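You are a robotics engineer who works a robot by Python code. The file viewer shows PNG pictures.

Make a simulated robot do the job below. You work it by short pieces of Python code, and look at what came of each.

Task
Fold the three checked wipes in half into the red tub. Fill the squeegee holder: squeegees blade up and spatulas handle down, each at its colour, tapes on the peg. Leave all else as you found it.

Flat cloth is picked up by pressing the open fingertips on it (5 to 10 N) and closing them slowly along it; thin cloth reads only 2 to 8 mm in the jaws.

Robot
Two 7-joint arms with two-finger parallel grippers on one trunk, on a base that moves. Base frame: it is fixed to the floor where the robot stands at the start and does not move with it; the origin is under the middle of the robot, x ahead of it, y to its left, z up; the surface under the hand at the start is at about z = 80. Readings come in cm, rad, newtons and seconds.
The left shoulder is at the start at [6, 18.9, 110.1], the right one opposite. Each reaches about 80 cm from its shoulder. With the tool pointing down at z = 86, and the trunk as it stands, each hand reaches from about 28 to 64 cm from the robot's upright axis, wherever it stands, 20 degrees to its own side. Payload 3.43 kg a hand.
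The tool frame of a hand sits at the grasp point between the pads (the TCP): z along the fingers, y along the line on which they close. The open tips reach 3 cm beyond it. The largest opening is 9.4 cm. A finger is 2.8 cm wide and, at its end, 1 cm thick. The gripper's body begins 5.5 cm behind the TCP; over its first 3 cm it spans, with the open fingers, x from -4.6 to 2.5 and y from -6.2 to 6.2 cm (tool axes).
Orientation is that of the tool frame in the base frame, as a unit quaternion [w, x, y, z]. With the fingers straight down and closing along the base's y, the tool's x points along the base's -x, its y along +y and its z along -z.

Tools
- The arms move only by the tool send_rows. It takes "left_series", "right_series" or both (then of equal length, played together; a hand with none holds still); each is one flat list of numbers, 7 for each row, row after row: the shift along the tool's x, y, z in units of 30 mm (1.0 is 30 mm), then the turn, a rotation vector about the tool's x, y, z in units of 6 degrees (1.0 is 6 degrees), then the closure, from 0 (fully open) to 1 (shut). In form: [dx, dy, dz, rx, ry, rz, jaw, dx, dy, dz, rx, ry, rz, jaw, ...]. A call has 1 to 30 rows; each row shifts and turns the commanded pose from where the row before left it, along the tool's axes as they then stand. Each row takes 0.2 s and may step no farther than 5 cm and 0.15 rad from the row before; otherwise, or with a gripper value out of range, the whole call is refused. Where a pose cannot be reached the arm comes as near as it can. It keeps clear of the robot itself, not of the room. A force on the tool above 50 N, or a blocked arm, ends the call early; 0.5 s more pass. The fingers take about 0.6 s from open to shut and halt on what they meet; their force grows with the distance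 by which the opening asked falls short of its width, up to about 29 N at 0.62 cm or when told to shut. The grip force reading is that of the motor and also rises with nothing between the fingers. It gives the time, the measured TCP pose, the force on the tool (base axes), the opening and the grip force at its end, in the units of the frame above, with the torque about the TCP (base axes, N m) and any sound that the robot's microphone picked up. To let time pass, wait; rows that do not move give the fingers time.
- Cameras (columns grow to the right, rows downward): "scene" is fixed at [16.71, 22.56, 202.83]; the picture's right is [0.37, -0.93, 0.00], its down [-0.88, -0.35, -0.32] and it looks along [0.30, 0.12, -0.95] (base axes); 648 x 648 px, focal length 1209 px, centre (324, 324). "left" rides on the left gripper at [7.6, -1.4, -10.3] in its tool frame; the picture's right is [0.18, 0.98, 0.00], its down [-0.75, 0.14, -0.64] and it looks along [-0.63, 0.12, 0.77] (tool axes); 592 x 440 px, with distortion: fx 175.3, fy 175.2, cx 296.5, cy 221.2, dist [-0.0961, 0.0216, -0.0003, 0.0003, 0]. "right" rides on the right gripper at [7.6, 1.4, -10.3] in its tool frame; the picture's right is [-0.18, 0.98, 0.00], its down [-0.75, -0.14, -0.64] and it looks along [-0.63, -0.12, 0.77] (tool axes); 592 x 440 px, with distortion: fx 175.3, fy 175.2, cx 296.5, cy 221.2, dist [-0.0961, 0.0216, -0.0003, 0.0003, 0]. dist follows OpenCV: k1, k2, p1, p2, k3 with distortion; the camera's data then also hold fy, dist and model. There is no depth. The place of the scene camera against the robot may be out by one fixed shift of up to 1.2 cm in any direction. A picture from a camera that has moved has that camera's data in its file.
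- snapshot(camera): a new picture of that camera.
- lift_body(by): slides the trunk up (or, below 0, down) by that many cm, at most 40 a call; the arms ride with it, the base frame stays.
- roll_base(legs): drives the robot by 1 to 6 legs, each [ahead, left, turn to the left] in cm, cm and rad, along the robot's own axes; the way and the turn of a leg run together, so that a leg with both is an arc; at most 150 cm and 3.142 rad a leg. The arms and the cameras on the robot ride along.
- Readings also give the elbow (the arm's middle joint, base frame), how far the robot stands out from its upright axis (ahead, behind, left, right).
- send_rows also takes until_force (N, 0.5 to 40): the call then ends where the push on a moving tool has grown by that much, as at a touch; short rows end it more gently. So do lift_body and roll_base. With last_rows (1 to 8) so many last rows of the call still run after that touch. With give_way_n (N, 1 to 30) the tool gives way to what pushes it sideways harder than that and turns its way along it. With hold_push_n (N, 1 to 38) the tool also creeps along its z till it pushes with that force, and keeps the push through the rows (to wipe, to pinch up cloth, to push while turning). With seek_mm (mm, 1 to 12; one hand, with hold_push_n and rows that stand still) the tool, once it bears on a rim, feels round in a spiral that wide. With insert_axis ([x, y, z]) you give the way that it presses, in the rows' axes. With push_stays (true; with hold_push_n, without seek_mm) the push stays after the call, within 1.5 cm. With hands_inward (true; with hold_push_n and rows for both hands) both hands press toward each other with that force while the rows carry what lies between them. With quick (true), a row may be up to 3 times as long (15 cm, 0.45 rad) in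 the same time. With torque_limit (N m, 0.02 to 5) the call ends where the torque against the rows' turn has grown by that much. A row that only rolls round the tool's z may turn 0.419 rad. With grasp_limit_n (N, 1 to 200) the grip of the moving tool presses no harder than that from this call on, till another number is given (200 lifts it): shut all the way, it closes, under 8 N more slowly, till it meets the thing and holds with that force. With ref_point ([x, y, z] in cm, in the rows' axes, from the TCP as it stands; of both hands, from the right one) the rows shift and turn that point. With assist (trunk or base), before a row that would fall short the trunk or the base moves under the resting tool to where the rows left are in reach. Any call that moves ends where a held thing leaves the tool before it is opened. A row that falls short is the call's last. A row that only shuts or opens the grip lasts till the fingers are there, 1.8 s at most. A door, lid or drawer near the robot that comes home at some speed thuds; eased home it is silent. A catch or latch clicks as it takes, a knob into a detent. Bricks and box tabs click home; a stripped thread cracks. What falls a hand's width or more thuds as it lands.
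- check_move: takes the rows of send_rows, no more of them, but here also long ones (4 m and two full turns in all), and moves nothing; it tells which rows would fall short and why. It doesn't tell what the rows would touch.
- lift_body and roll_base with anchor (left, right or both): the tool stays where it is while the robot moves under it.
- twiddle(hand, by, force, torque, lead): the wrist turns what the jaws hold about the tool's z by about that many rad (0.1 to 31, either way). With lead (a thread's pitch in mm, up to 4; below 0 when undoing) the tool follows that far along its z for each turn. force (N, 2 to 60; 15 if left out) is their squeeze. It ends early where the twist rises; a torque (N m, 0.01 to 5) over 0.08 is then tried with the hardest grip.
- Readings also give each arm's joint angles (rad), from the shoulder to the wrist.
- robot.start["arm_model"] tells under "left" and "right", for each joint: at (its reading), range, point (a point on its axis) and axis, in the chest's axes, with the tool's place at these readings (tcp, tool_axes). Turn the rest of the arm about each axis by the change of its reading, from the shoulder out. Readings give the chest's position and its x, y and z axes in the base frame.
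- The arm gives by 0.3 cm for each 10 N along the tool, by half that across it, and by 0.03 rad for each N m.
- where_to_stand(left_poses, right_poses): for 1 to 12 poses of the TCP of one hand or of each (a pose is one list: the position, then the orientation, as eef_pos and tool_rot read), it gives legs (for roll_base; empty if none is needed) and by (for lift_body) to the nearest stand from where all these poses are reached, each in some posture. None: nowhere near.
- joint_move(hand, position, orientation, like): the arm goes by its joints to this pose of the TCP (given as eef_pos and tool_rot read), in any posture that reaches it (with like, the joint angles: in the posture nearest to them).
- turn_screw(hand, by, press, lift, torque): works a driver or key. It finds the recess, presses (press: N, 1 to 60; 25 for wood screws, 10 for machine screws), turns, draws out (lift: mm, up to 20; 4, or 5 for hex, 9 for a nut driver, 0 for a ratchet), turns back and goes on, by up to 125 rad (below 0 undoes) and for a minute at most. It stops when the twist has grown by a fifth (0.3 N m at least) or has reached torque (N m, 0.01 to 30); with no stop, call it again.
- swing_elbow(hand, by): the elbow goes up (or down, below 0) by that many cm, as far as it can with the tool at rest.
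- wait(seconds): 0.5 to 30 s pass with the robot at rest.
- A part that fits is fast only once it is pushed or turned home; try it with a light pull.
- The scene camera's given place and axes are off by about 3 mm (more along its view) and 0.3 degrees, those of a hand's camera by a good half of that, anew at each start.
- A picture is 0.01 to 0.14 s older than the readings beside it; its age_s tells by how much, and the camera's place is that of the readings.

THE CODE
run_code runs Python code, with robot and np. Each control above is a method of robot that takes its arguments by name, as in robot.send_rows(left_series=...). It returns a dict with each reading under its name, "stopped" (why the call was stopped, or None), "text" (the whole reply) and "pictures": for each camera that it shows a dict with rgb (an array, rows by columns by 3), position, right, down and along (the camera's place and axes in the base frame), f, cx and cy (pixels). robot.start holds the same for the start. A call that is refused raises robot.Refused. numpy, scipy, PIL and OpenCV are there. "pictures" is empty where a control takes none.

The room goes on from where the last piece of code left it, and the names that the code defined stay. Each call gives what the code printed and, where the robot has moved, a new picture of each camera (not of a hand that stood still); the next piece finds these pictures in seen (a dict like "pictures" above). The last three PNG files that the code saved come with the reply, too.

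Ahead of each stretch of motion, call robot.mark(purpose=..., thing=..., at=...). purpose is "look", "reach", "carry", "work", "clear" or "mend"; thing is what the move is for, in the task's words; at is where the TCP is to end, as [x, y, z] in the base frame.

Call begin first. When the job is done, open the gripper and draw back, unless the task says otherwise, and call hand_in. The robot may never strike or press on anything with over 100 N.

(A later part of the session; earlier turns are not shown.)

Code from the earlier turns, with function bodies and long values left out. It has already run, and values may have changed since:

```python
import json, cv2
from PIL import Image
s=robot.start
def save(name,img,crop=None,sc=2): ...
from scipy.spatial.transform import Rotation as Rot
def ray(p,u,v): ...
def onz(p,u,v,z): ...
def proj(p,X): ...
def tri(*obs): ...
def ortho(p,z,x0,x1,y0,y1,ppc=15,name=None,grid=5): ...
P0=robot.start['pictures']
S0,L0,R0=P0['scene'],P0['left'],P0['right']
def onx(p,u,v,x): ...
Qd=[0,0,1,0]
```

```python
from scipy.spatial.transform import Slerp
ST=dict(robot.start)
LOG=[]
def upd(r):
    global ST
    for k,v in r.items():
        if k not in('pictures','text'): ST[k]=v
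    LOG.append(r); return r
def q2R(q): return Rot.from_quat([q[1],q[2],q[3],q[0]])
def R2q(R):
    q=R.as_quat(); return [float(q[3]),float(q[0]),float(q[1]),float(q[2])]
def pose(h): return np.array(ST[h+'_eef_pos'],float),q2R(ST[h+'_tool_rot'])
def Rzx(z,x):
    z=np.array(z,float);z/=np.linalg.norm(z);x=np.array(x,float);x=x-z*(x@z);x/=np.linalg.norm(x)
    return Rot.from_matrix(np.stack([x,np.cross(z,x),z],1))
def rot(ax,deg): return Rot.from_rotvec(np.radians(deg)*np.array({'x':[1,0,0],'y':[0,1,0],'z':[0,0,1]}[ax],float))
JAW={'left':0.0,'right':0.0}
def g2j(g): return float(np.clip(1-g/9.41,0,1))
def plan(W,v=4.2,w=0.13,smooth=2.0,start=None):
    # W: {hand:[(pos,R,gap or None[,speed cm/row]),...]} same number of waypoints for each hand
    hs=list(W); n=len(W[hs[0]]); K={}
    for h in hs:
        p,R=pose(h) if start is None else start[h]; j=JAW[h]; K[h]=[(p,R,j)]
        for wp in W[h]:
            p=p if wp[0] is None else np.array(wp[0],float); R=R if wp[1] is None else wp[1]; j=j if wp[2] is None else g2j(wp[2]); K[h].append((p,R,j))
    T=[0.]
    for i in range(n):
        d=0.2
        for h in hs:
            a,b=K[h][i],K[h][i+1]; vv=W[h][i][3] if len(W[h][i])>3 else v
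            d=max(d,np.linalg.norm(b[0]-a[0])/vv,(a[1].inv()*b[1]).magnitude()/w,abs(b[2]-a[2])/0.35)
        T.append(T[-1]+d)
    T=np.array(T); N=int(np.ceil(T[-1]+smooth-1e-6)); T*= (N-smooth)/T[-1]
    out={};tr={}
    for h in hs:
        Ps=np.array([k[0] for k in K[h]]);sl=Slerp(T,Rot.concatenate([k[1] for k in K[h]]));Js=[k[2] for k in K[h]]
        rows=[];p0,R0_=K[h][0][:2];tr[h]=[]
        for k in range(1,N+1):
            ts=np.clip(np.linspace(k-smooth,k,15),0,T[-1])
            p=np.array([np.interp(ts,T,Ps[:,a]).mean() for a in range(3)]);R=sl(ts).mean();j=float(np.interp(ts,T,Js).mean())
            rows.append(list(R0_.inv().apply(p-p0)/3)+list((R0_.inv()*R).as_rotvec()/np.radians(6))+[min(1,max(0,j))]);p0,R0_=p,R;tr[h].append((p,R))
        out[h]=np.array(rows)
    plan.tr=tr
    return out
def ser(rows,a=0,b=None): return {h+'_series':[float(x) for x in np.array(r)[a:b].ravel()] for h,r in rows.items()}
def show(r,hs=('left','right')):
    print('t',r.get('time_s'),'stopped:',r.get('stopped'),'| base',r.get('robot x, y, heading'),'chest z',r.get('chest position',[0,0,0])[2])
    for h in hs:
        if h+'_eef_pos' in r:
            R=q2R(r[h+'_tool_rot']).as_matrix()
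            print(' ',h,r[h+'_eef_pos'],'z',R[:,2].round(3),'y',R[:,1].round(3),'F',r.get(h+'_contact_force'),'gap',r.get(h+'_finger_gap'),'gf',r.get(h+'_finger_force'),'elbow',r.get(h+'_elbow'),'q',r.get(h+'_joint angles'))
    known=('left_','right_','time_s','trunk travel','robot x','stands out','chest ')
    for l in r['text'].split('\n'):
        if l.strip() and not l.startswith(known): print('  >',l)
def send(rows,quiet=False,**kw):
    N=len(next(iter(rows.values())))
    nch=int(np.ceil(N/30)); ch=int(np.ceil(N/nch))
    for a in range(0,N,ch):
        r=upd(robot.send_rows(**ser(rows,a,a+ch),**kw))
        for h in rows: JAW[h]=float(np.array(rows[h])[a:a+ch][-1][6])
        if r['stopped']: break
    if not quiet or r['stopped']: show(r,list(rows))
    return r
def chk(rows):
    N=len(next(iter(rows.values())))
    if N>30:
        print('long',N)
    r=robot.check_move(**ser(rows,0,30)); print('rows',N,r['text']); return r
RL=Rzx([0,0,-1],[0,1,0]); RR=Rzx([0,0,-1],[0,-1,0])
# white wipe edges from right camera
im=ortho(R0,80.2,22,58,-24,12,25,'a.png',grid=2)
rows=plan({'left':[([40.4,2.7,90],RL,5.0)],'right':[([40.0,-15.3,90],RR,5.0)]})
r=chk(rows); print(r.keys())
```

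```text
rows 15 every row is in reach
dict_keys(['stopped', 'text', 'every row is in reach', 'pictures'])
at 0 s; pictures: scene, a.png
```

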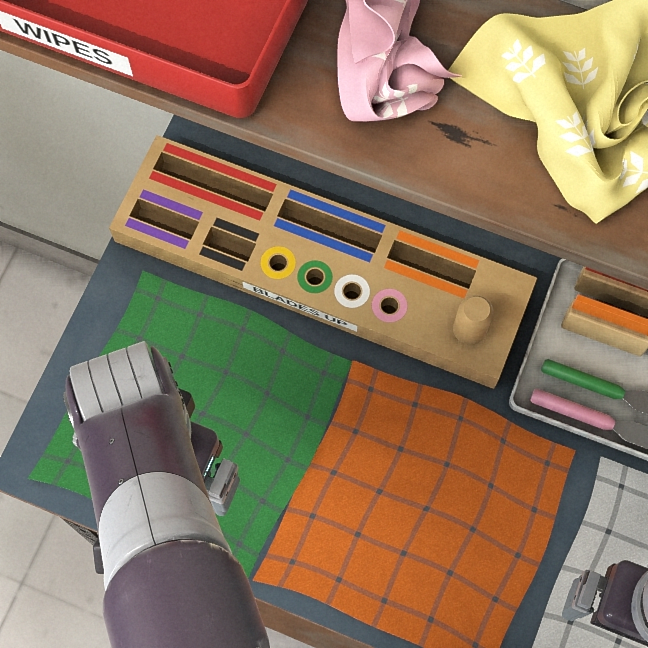

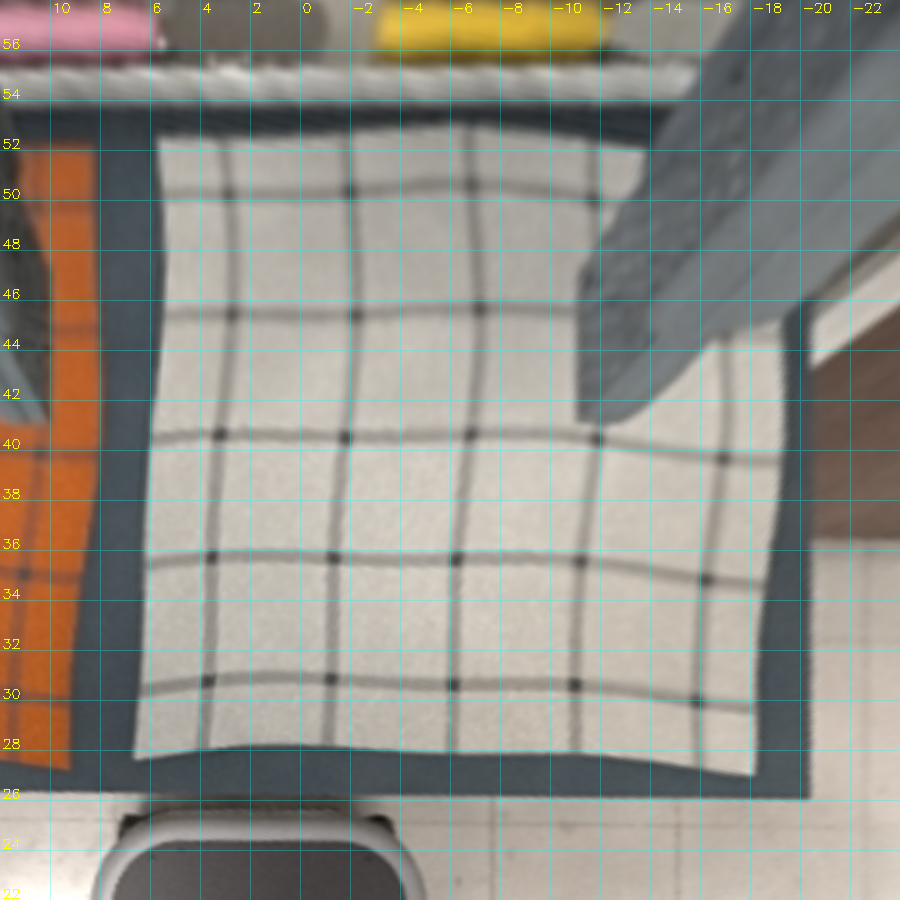

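```python
robot.mark(purpose='reach',thing='white checked wipe',at=[40.3,2.4,83])
rows=plan({'left':[([40.3,2.4,92],RL,5.0)],'right':[([39.7,-15.6,92],RR,5.0)]})
r=send(rows)
```

```text
t 4.0 stopped: None | base [-0.06, -0.03, -0.005] chest z 110.07
  left [40.24, 2.34, 92.03] z [-0.  0. -1.] y [ 1.  0. -0.] F [0.2, 0.1, -0.2] gap 4.98 gf 0.0 elbow [24.8, 9.79, 133.87] q [-0.452, 0.55, 0.12, 1.925, -0.005, 0.548, -1.11]
  right [39.66, -15.75, 91.99] z [ 0.  0. -1.] y [-1.  0.  0.] F [0.3, -0.1, 0.3] gap 4.99 gf 0.1 elbow [23.7, -17.19, 134.79] q [-0.094, 0.298, 0.431, 1.922, 0.002, 0.489, -1.475]
  > left joints allow a turn about the tool's z of: [1.92, -4.014]
  > right joints allow a turn about the tool's z of: [4.363, -1.396]
at 4 s; pictures: scene, right, left
```

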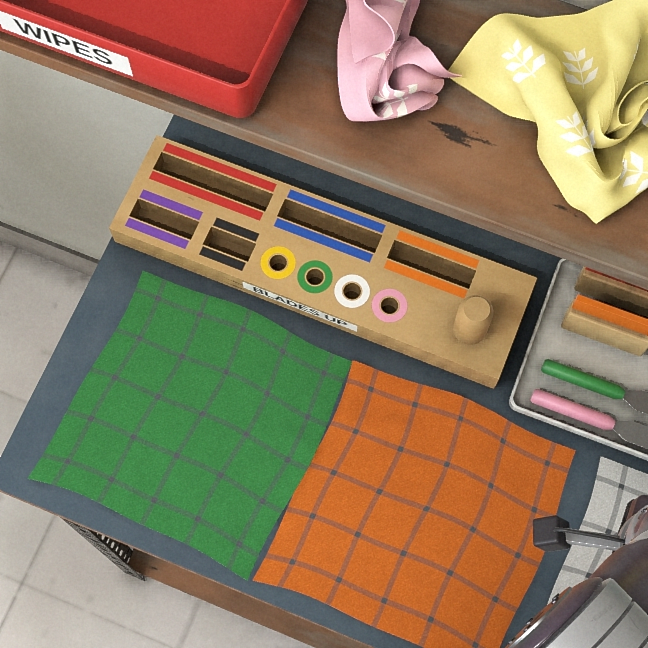

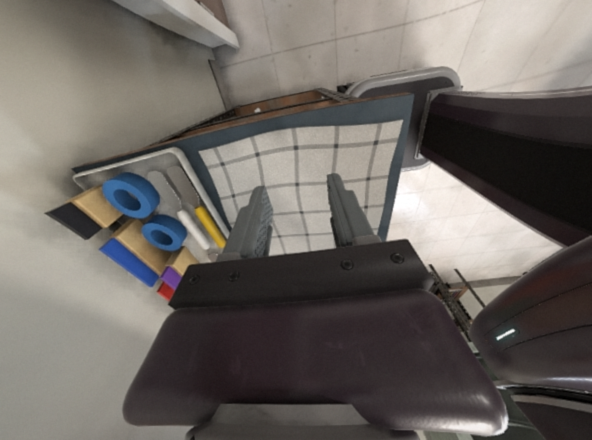

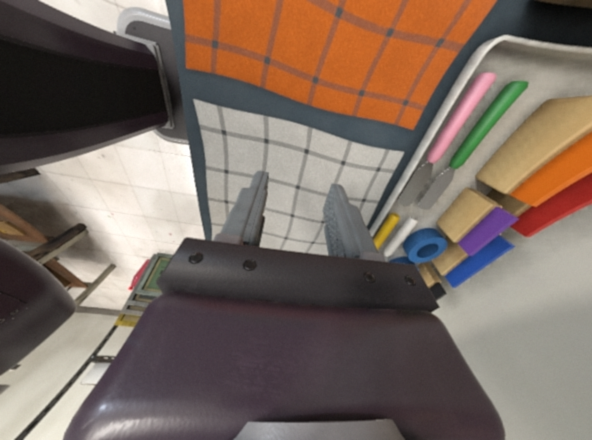

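```python
P1=dict(seen); S1,L1,R1=P1['scene'],P1['left'],P1['right']
a=ortho(L1,80.2,22,58,-24,12,18,None,grid=2); b=ortho(R1,80.2,22,58,-24,12,18,None,grid=2)
Image.fromarray(np.hstack([a,b])).save('a.png')
save('b.png',L1['rgb'],(360,20,592,320),5)
save('c.png',R1['rgb'],(30,110,260,320),6)
```

```text
at 4 s; pictures: a.png, b.png, c.png
```

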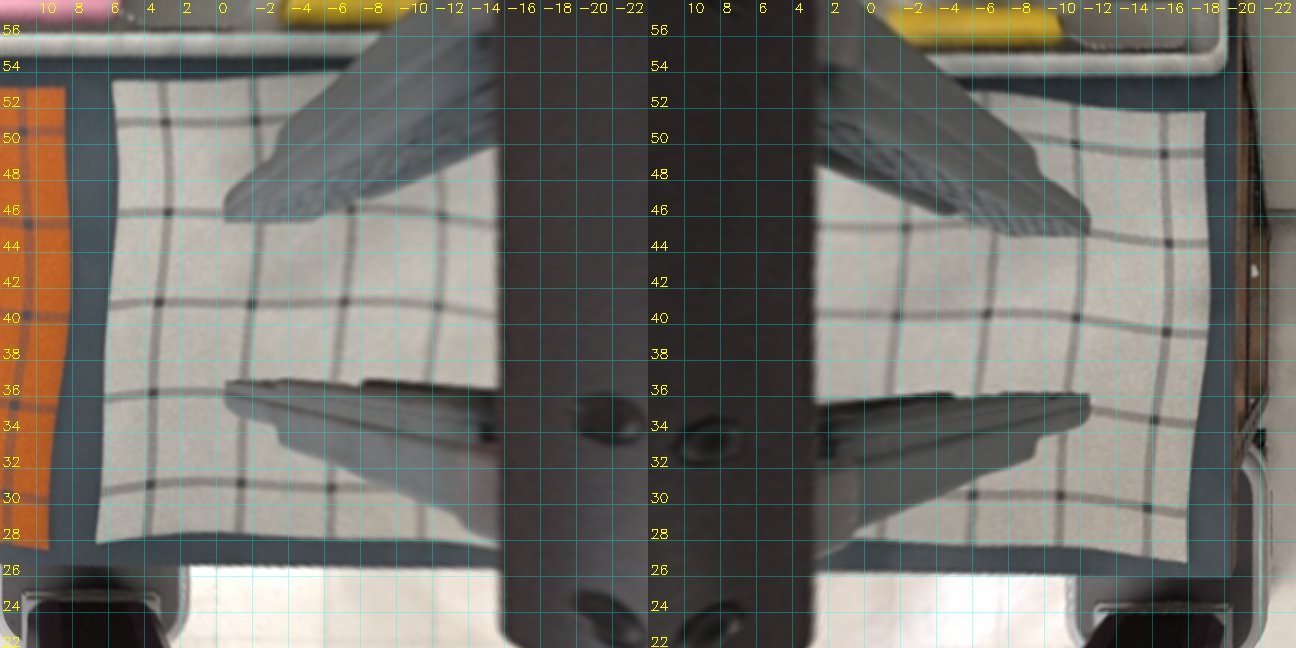

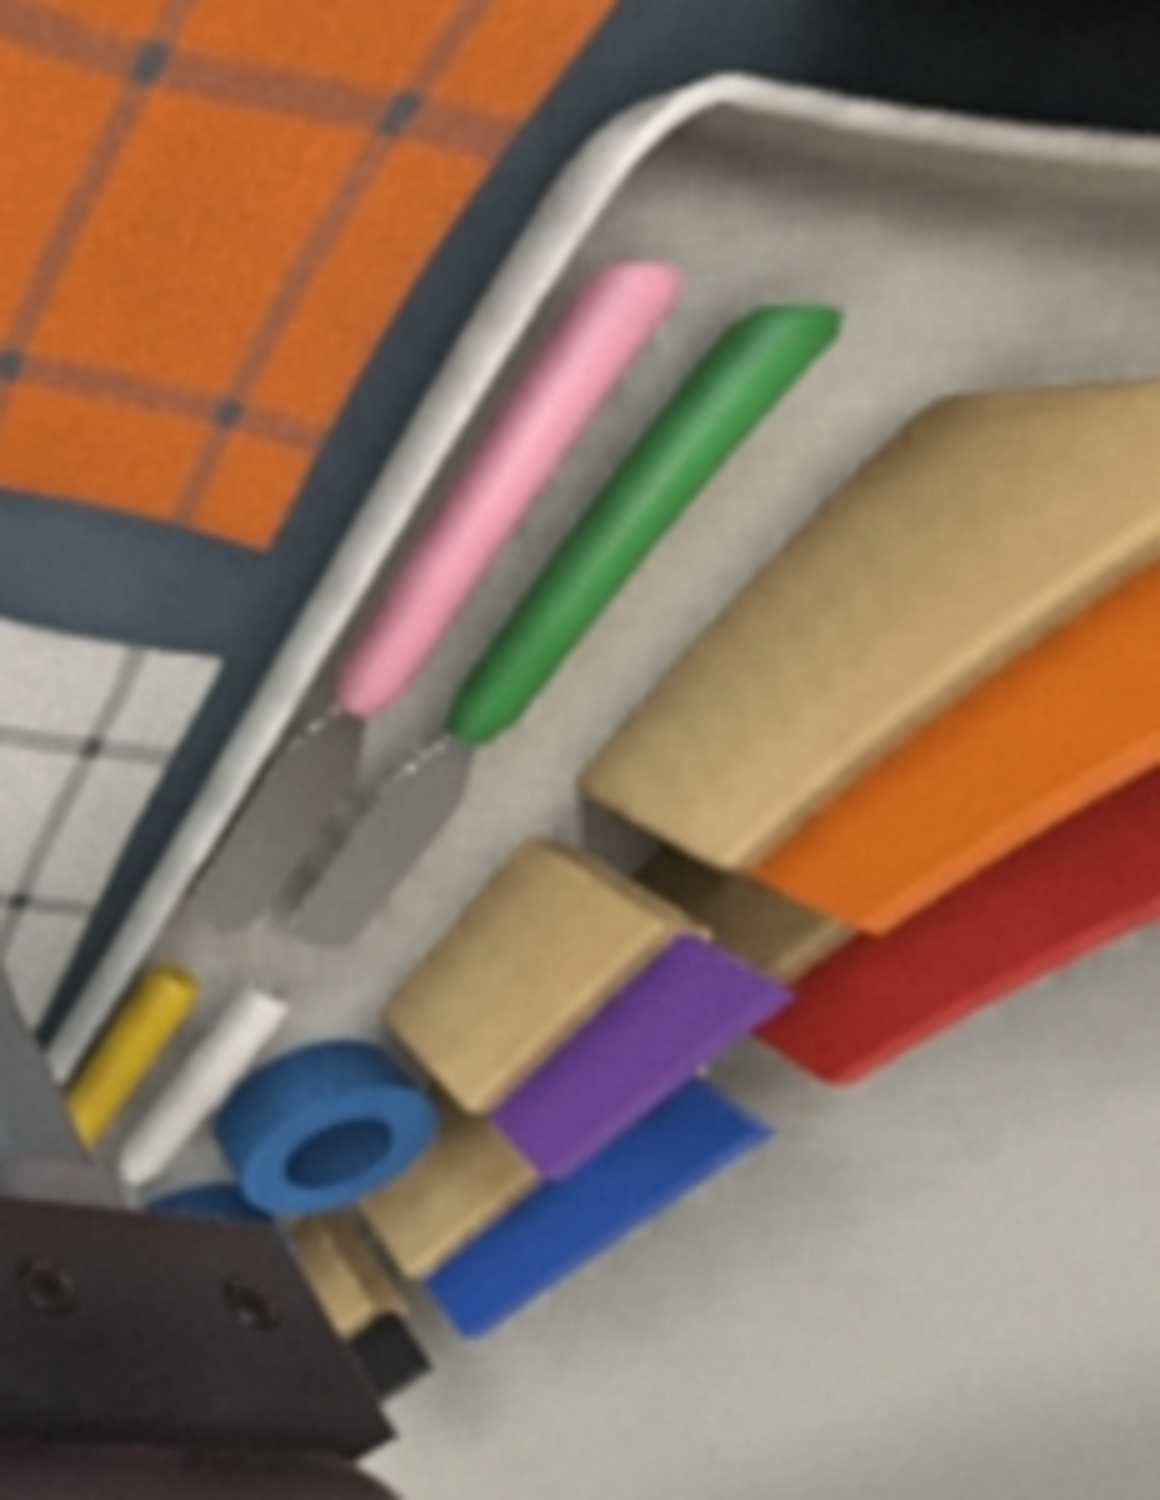

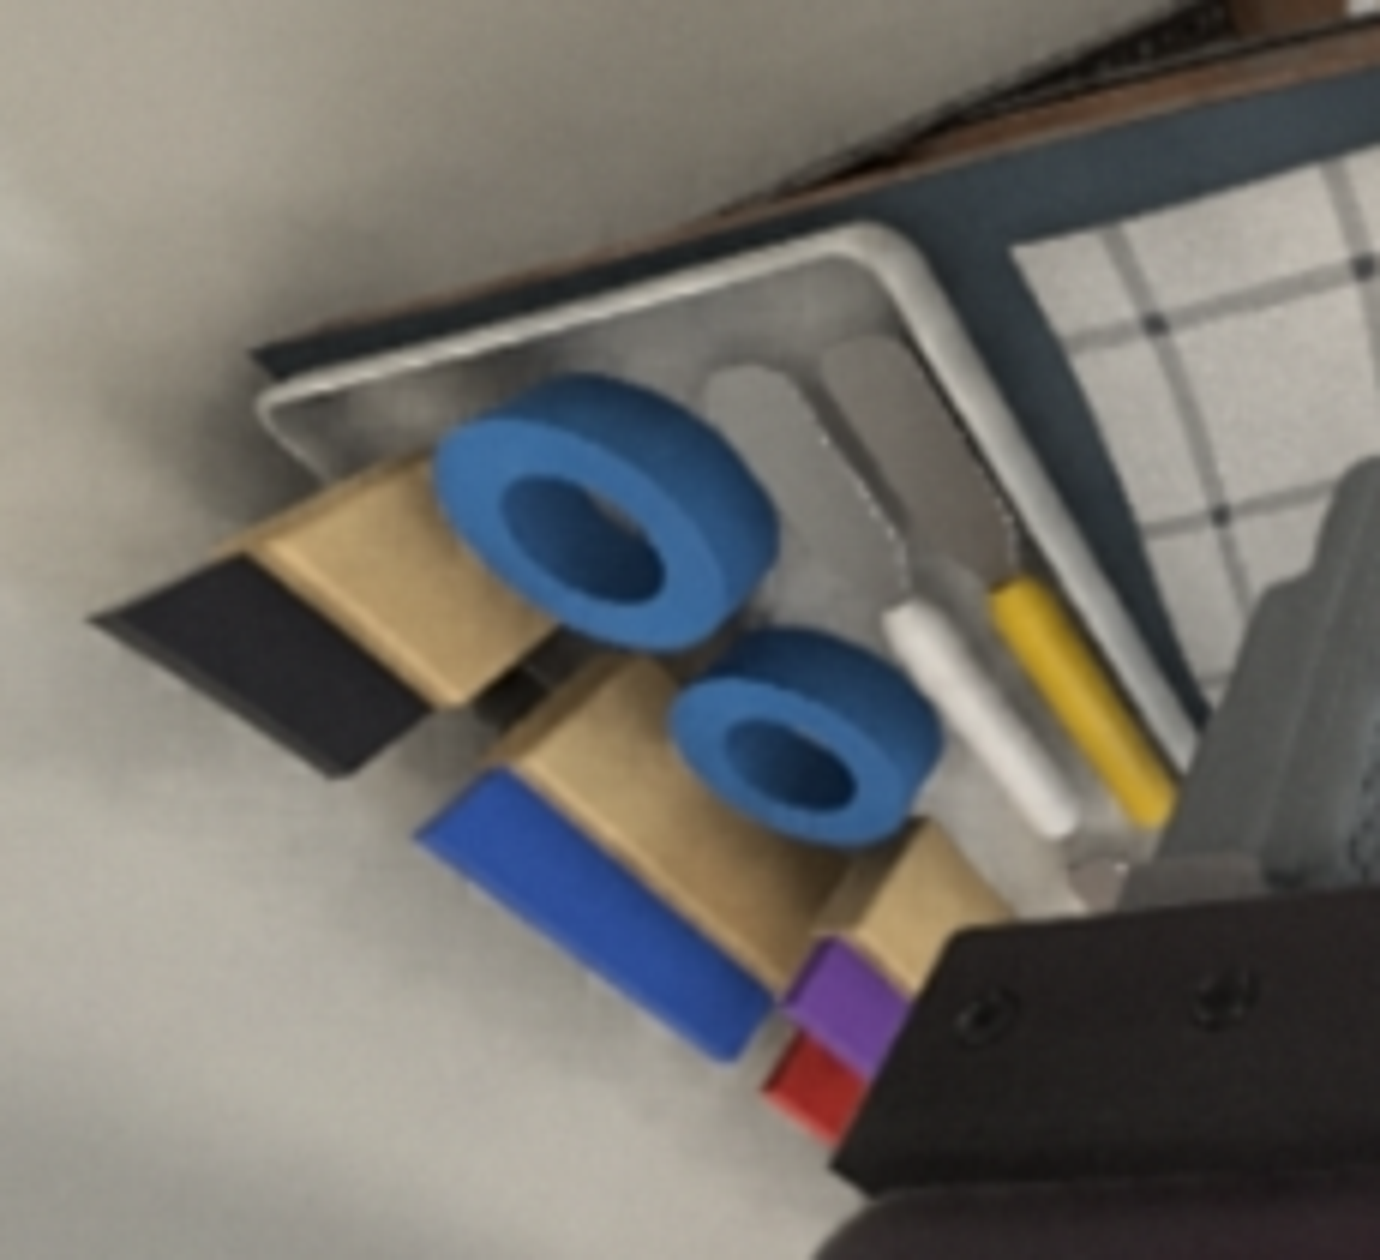

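```python
rows=plan({'left':[([40.85,2.4,84.6],RL,5.0)],'right':[([39.6,-15.6,84.2],RR,5.0)]},v=3)
r=send(rows,quiet=True)
robot.mark(purpose='work',thing='white checked wipe',at=[40.85,2.4,83])
def still(js): return np.array([[0,0,0,0,0,0,j] for j in js],float)
j0=g2j(5.0)
r=send({'left':still([j0]*4),'right':still([j0]*4)},hold_push_n=7)
```

```text
t 7.5 stopped: None | base [-0.06, -0.03, -0.005] chest z 110.07
  left [40.92, 2.38, 83.72] z [-0. -0. -1.] y [ 1.   -0.01  0.  ] F [0.3, 0.1, -0.1] gap 4.98 gf 0.2 elbow [29.09, 8.01, 128.39] q [-0.442, 0.738, 0.204, 1.836, 0.009, 0.36, -1.141]
  right [39.54, -15.6, 83.48] z [-0.  0. -1.] y [-1.   -0.01  0.  ] F [0.2, 0.0, 0.3] gap 4.99 gf 0.0 elbow [28.78, -16.59, 129.21] q [-0.098, 0.496, 0.539, 1.836, 0.003, 0.271, -1.482]
  > left joints allow a turn about the tool's z of: [1.745, -4.014]
  > right joints allow a turn about the tool's z of: [4.363, -1.396]
at 8 s; pictures: scene, right, left
```

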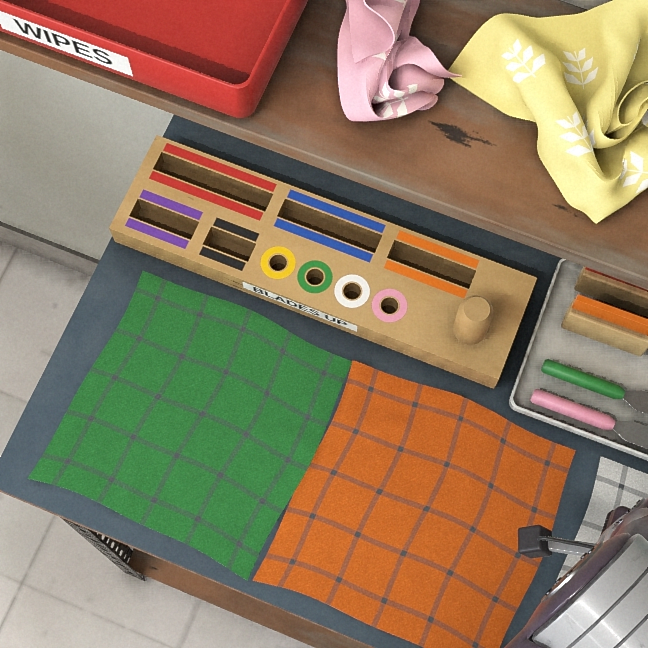

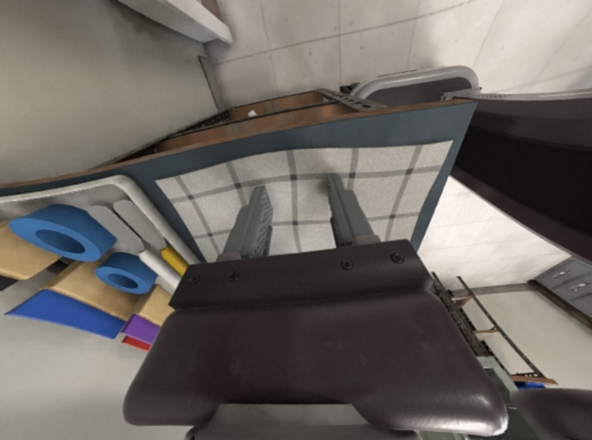

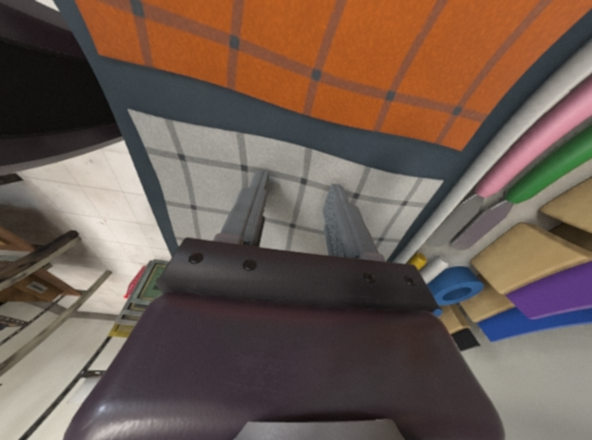

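```python
P2=dict(seen)
r=send({'left':still([j0]*7),'right':still([j0]*7)},hold_push_n=7)
```

```text
t 9.1 stopped: None | base [-0.06, -0.03, -0.005] chest z 110.07
  left [40.82, 2.38, 83.3] z [ 0. -0. -1.] y [ 1.   -0.01  0.  ] F [-2.5, 0.6, 8.0] gap 4.98 gf 0.1 elbow [29.29, 7.8, 128.0] q [-0.442, 0.75, 0.208, 1.829, 0.003, 0.353, -1.136]
  right [39.5, -15.5, 83.0] z [-0.01 -0.   -1.  ] y [-1.   -0.01  0.01] F [0.8, 0.8, 7.8] gap 4.99 gf 0.0 elbow [29.19, -16.61, 128.8] q [-0.099, 0.513, 0.541, 1.824, 0.002, 0.267, -1.478]
  > left joints allow a turn about the tool's z of: [1.745, -4.014]
  > right joints allow a turn about the tool's z of: [4.363, -1.396]
at 9 s; pictures: scene, right, left
```

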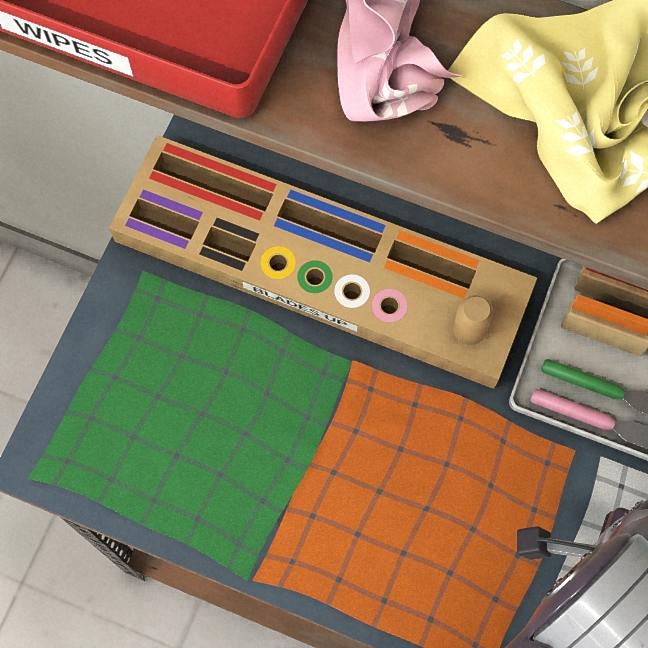

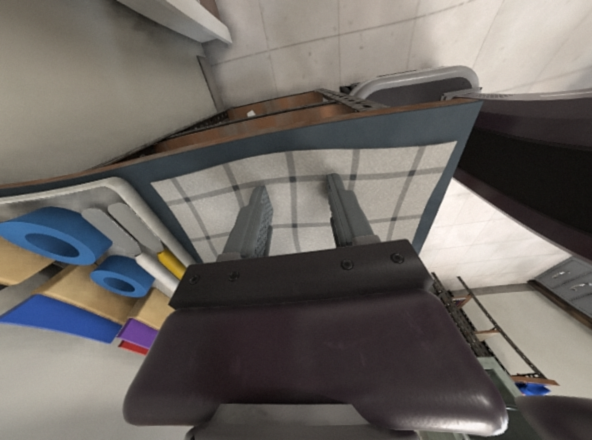

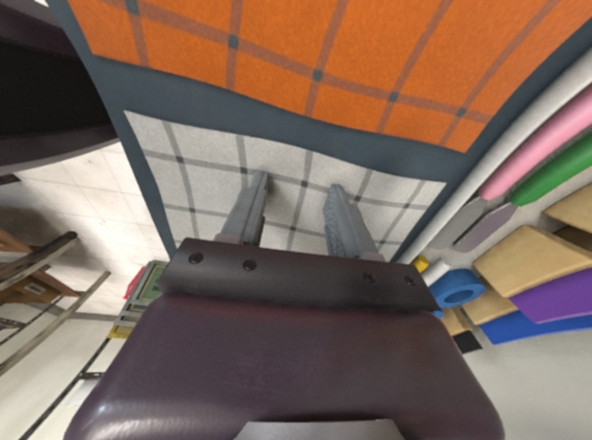

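```python
P3=dict(seen)
js=list(np.linspace(j0,1,11)[1:])+[1,1]
r=send({'left':still(js),'right':still(js)},hold_push_n=7)
```

```text
t 13.7 stopped: None | base [-0.06, -0.03, -0.005] chest z 110.06
  left [40.95, 2.35, 83.31] z [ 0. -0. -1.] y [ 1. -0.  0.] F [0.6, 0.9, 7.2] gap 0.22 gf 29.2 elbow [29.29, 7.8, 128.0] q [-0.443, 0.747, 0.211, 1.827, -0.002, 0.349, -1.127]
  right [39.58, -15.51, 83.0] z [ 0. -0. -1.] y [-1. -0.  0.] F [0.9, -1.2, 5.3] gap 0.22 gf 28.6 elbow [29.21, -16.5, 128.79] q [-0.105, 0.511, 0.543, 1.826, -0.014, 0.264, -1.454]
  > left joints allow a turn about the tool's z of: [1.745, -4.014]
  > right joints allow a turn about the tool's z of: [4.363, -1.396]
at 14 s; pictures: scene, right, left
```

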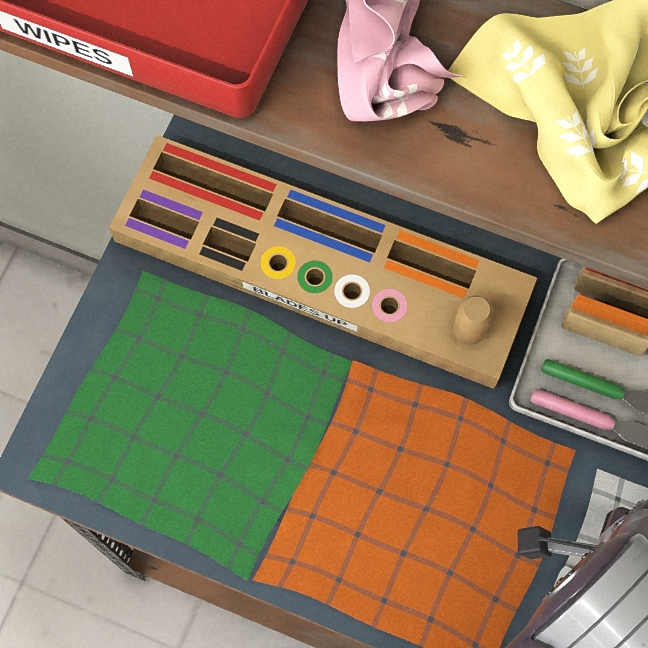

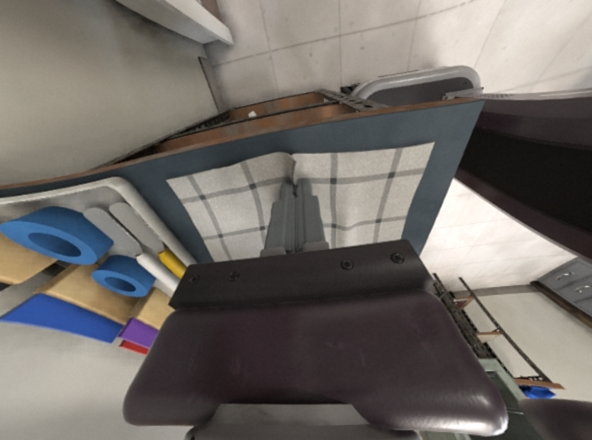

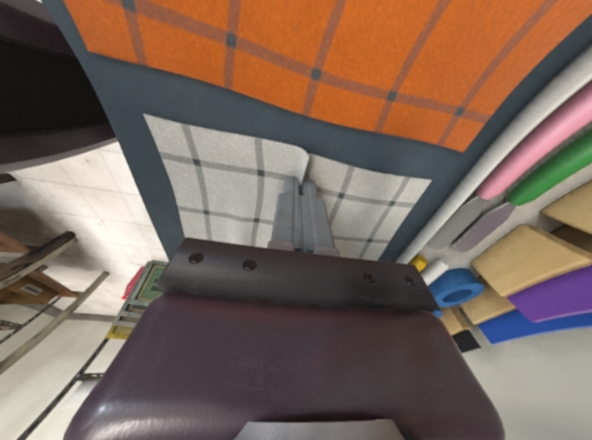

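```python
P4=dict(seen)
a=ortho(P4['left'],80.5,22,58,-24,12,18,None,grid=2); b=ortho(P4['right'],80.2,22,58,-24,12,18,None,grid=2)
Image.fromarray(np.hstack([a,b])).save('a.png')
robot.mark(purpose='work',thing='white checked wipe',at=[37,4.4,103])
rows=plan({'left':[([40.9,2.35,92],RL,0,2.2),([37,4.4,103],RL,0,3)],'right':[([39.6,-15.5,91.7],RR,0,2.2),([37,-13.5,102.7],RR,0,3)]})
r=send(rows)
```

```text
t 16.2 stopped: None | base [-0.06, -0.03, -0.005] chest z 110.05
  left [36.91, 4.46, 102.71] z [-0. -0. -1.] y [ 1. -0. -0.] F [0.6, -0.5, -0.2] gap 0.22 gf 28.6 elbow [17.0, 13.81, 139.5] q [-0.435, 0.255, 0.058, 2.025, 0.005, 0.808, -1.143]
  right [36.89, -13.5, 102.52] z [-0. -0. -1.] y [-1. -0.  0.] F [0.0, 0.6, 0.2] gap 0.22 gf 29.3 elbow [15.5, -17.21, 139.6] q [-0.175, 0.054, 0.302, 1.995, -0.002, 0.794, -1.398]
  > left joints allow a turn about the tool's z of: [1.745, -4.014]
  > right joints allow a turn about the tool's z of: [4.363, -1.571]
at 16 s; pictures: scene, right, left, a.png
```

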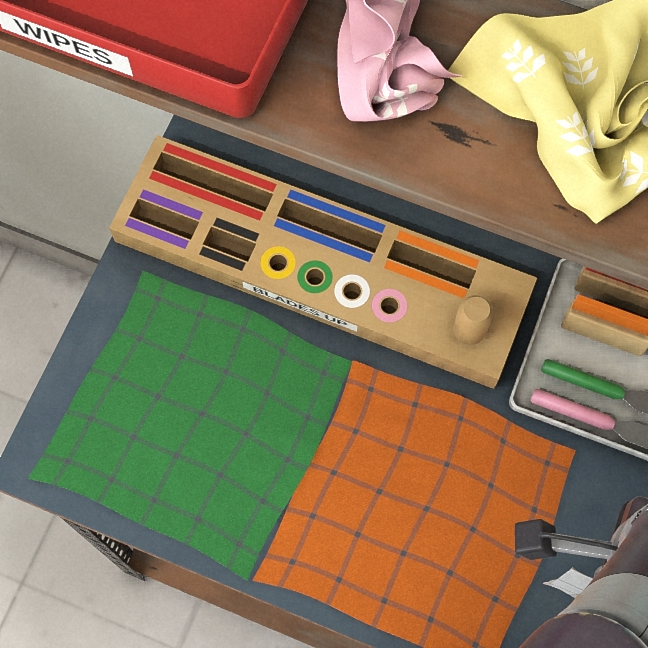

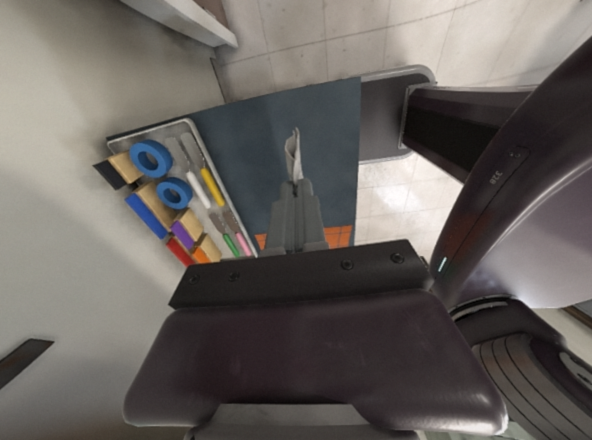

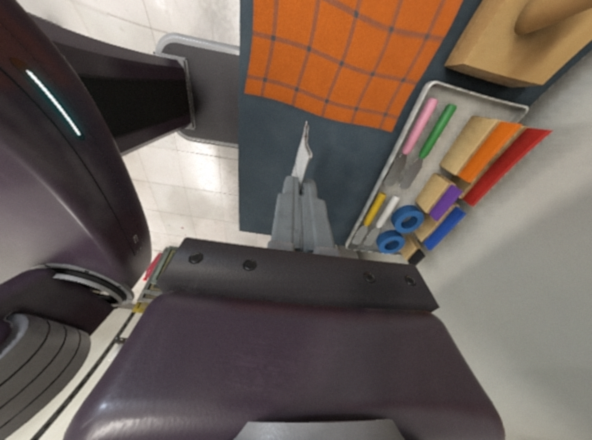

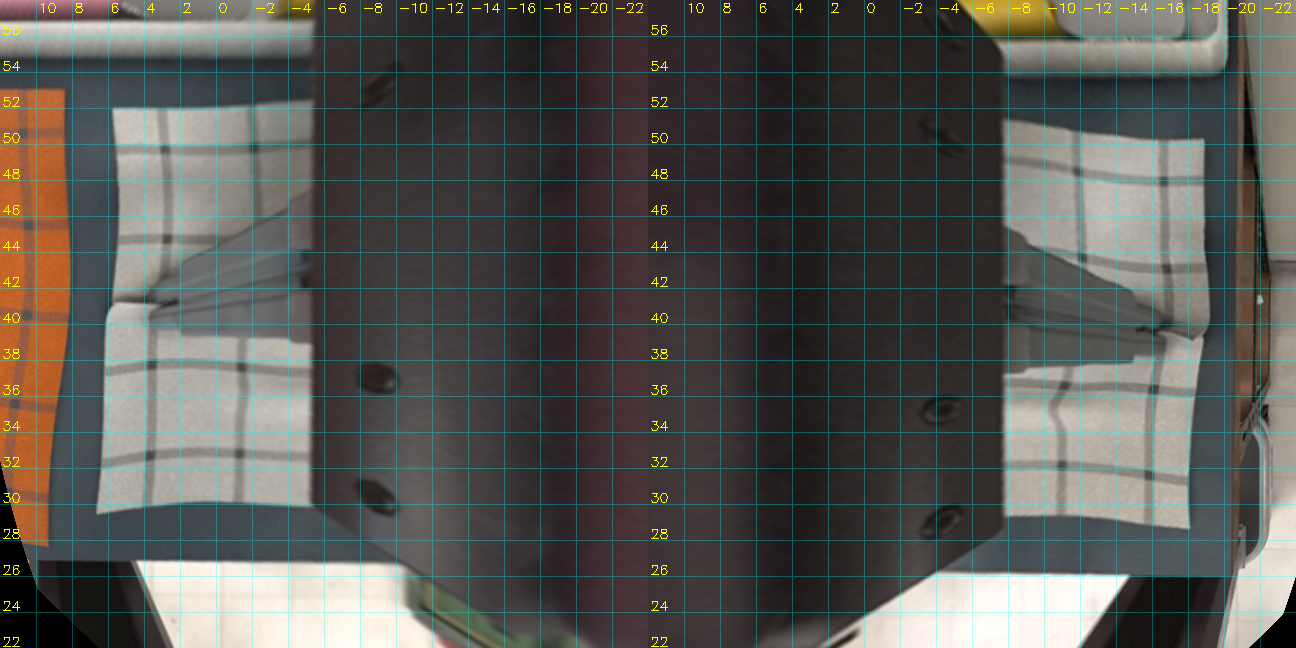

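```python
P5=dict(seen)
robot.mark(purpose='carry',thing='white checked wipe',at=[37,4.4,134])
r=upd(robot.lift_body(by=31.0)); show(r)
```

```text
t 20.7 stopped: None | base [-0.06, -0.03, -0.005] chest z 141.12
  left [36.95, 4.52, 133.66] z [-0. -0. -1.] y [ 1. -0. -0.] F [0.0, -1.1, 0.0] gap 0.22 gf 29.3 elbow [17.07, 13.8, 170.6] q [-0.433, 0.26, 0.049, 2.032, 0.005, 0.805, -1.145]
  right [36.97, -13.49, 133.34] z [-0. -0. -1.] y [-1. -0.  0.] F [-0.1, 0.8, 0.4] gap 0.22 gf 28.9 elbow [15.61, -17.19, 170.59] q [-0.175, 0.054, 0.309, 1.993, -0.002, 0.787, -1.398]
at 21 s; pictures: scene, right, left
```

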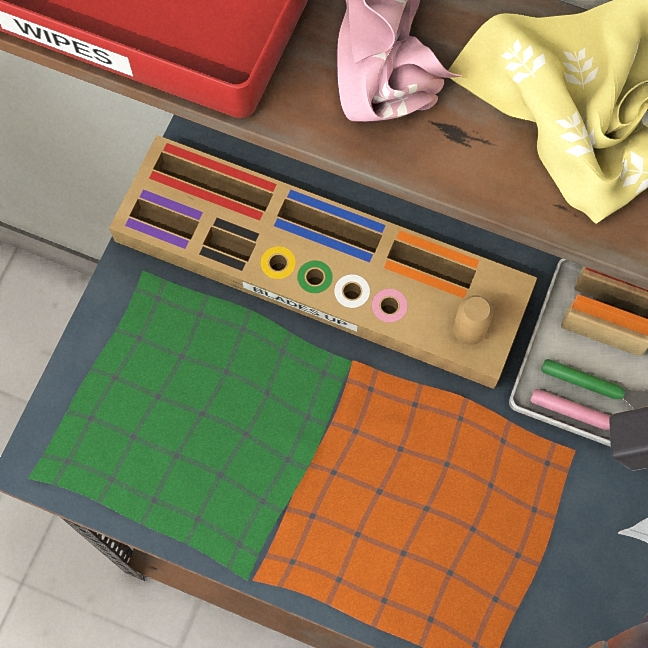

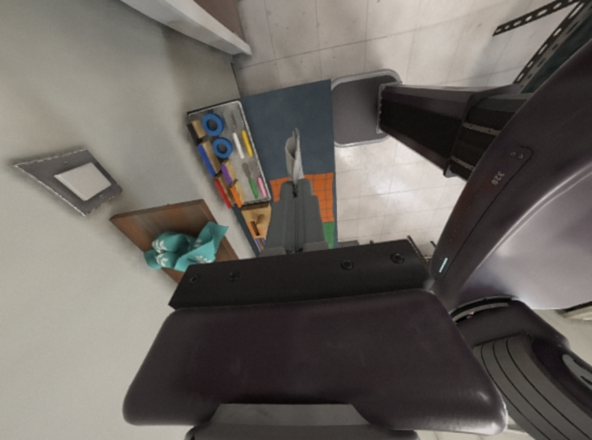

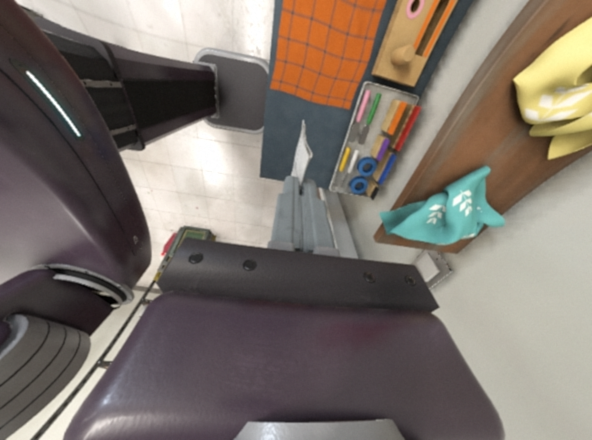

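```python
P6=dict(seen);L6,R6,S6=P6['left'],P6['right'],P6['scene']
print(tri((L6,375,238),(R6,203.5,198.5)))
print(tri((L6,456,252),(R6,109,219)))
X,_=tri((L6,513,80),(S6,597,222));print(X,_)
save('a.png',L6['rgb'],(330,0,592,300),5)
save('b.png',R6['rgb'],(0,90,280,320),5)
```

```text
(array([ 54.18,  -8.75, 119.91]), [0.79, 0.79])
(array([ 73.96,  -8.79, 120.84]), [0.52, 0.52])
[ 56.67  16.9  122.47] [0.22, 0.22]
at 21 s; pictures: a.png, b.png
```

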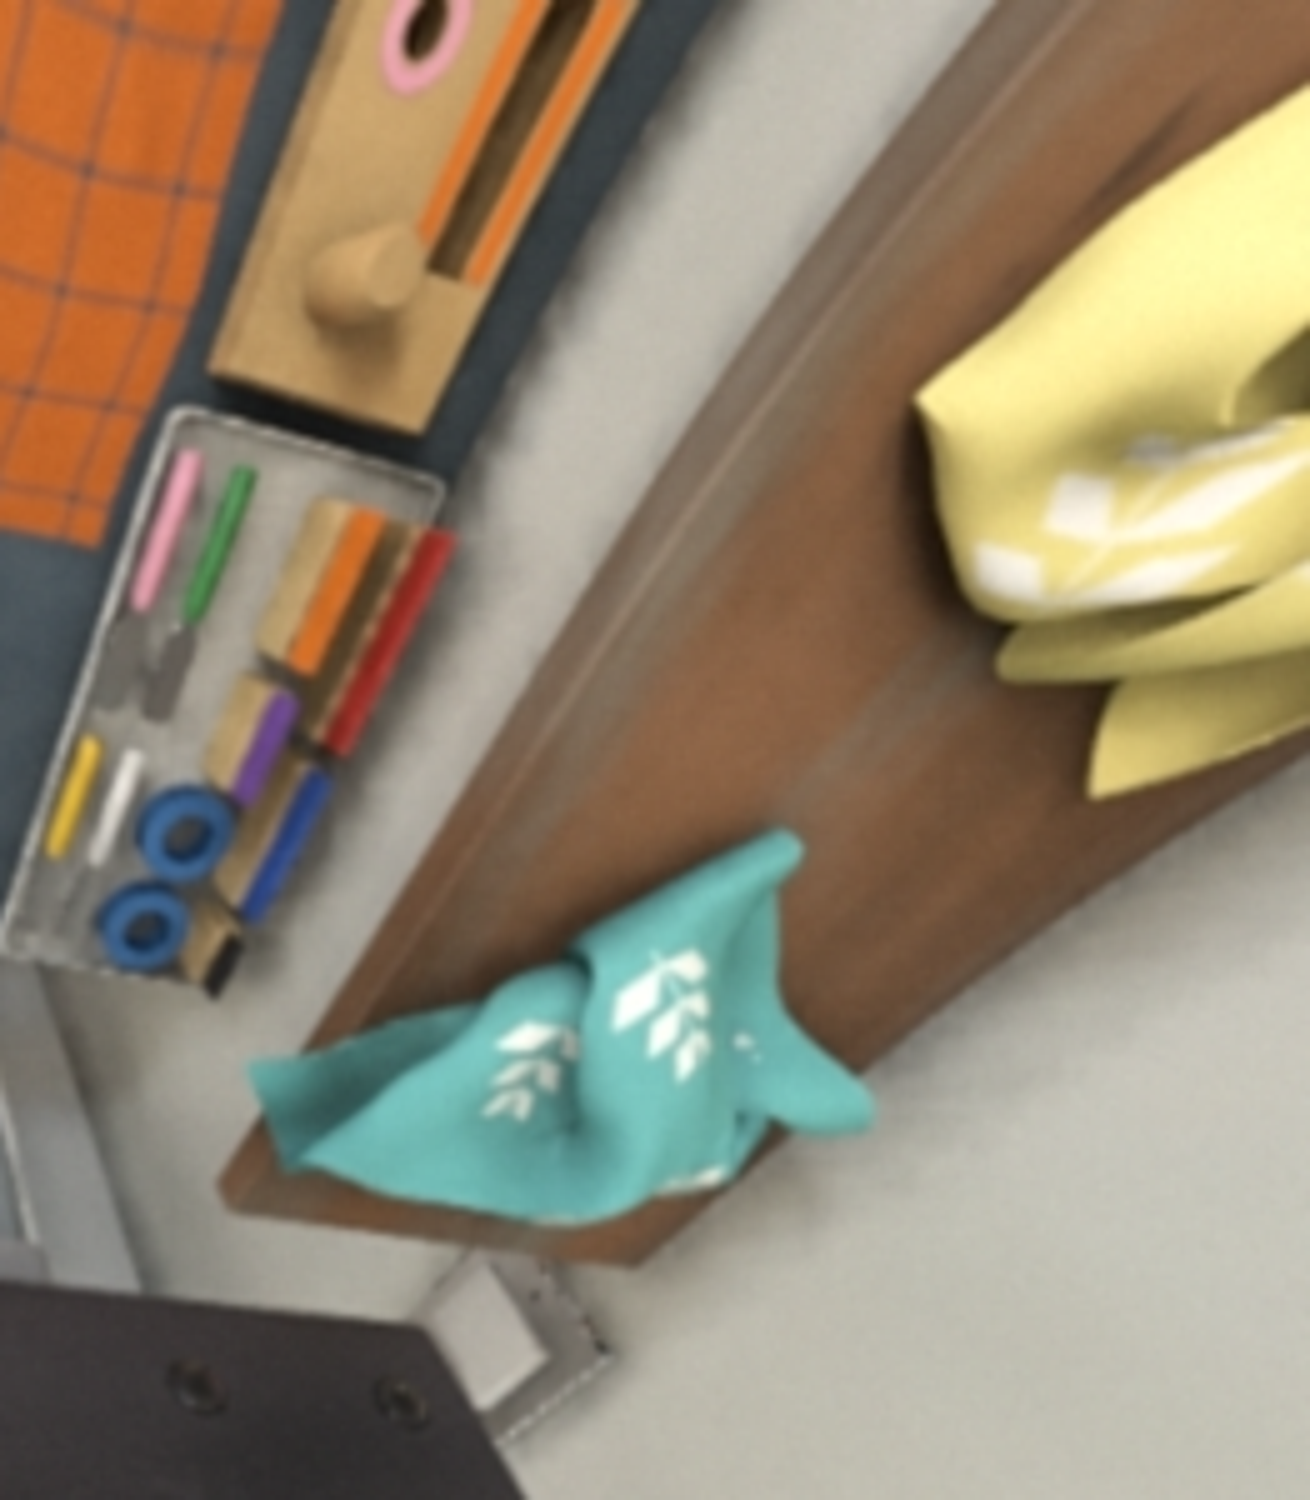

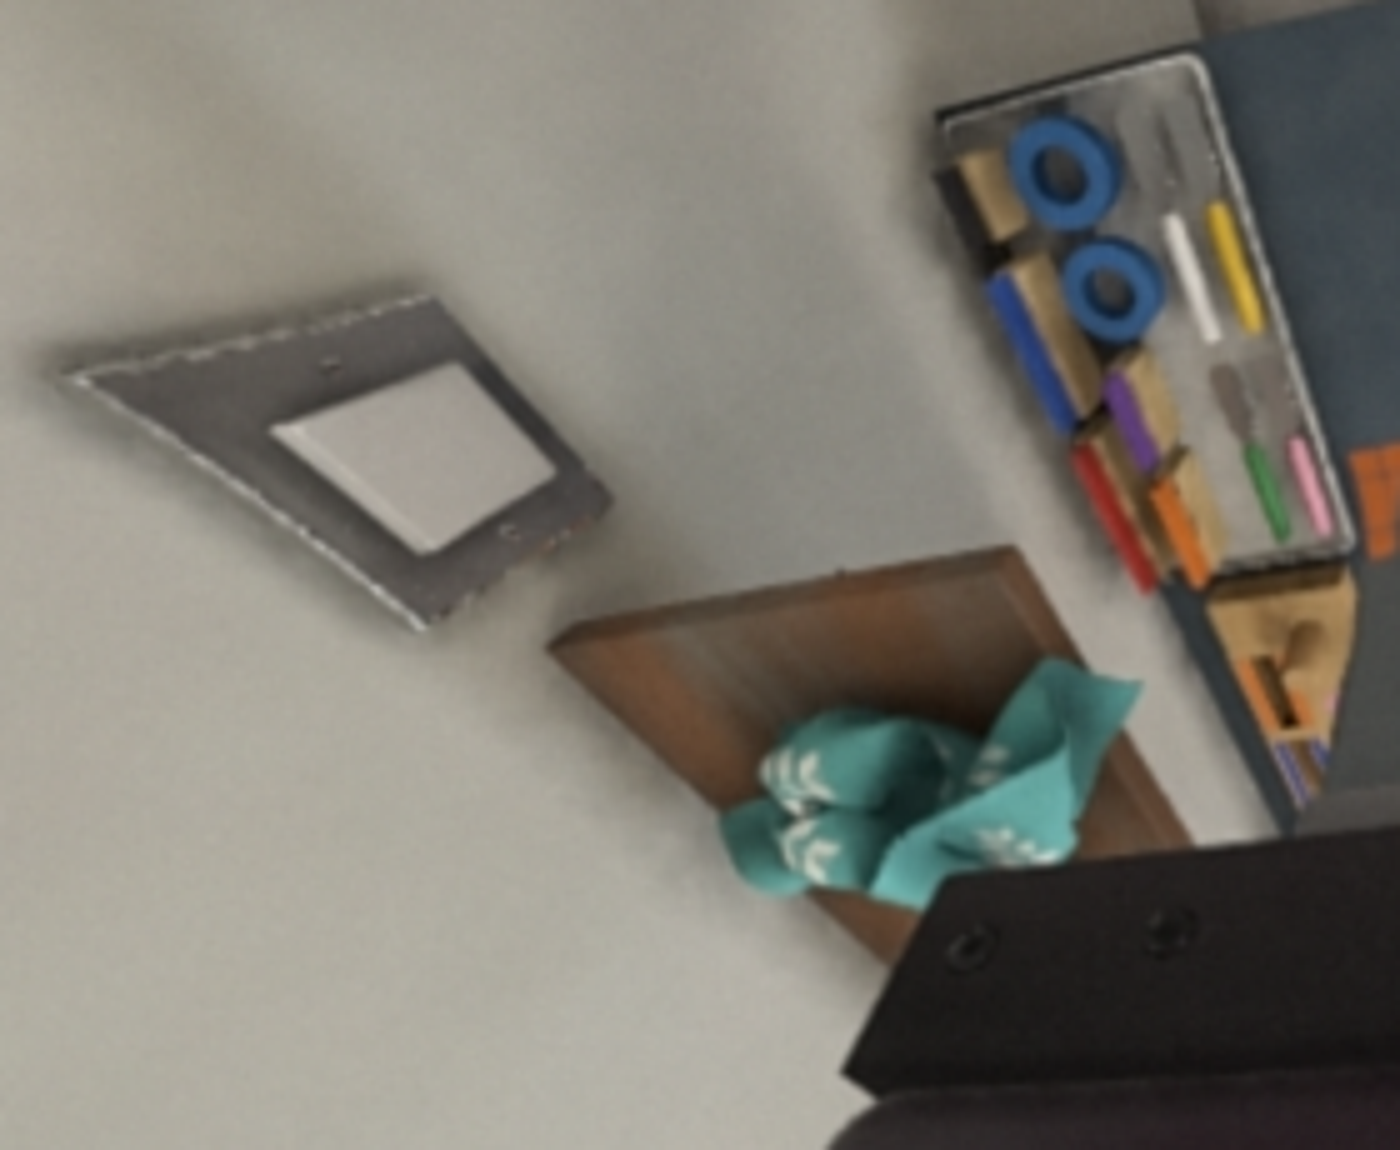

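```python
robot.mark(purpose='carry',thing='white checked wipe',at=[37,59.5,134])
r=upd(robot.roll_base(legs=[[0,55,0]])); show(r)
```

```text
t 24.3 stopped: None | base [0.28, 55.31, -0.013] chest z 141.12
  left [37.32, 59.12, 133.75] z [-0.01  0.   -1.  ] y [ 1.   -0.01 -0.01] F [0.1, -1.0, -0.5] gap 0.22 gf 28.9 elbow [17.49, 68.81, 170.62] q [-0.435, 0.26, 0.049, 2.03, 0.005, 0.806, -1.143]
  right [37.12, 41.13, 133.42] z [-0.  0. -1.] y [-1.    0.01  0.  ] F [0.0, 0.7, 0.3] gap 0.22 gf 29.3 elbow [15.68, 37.88, 170.6] q [-0.173, 0.054, 0.309, 1.991, -0.002, 0.789, -1.4]
at 24 s; pictures: scene, right, left
```

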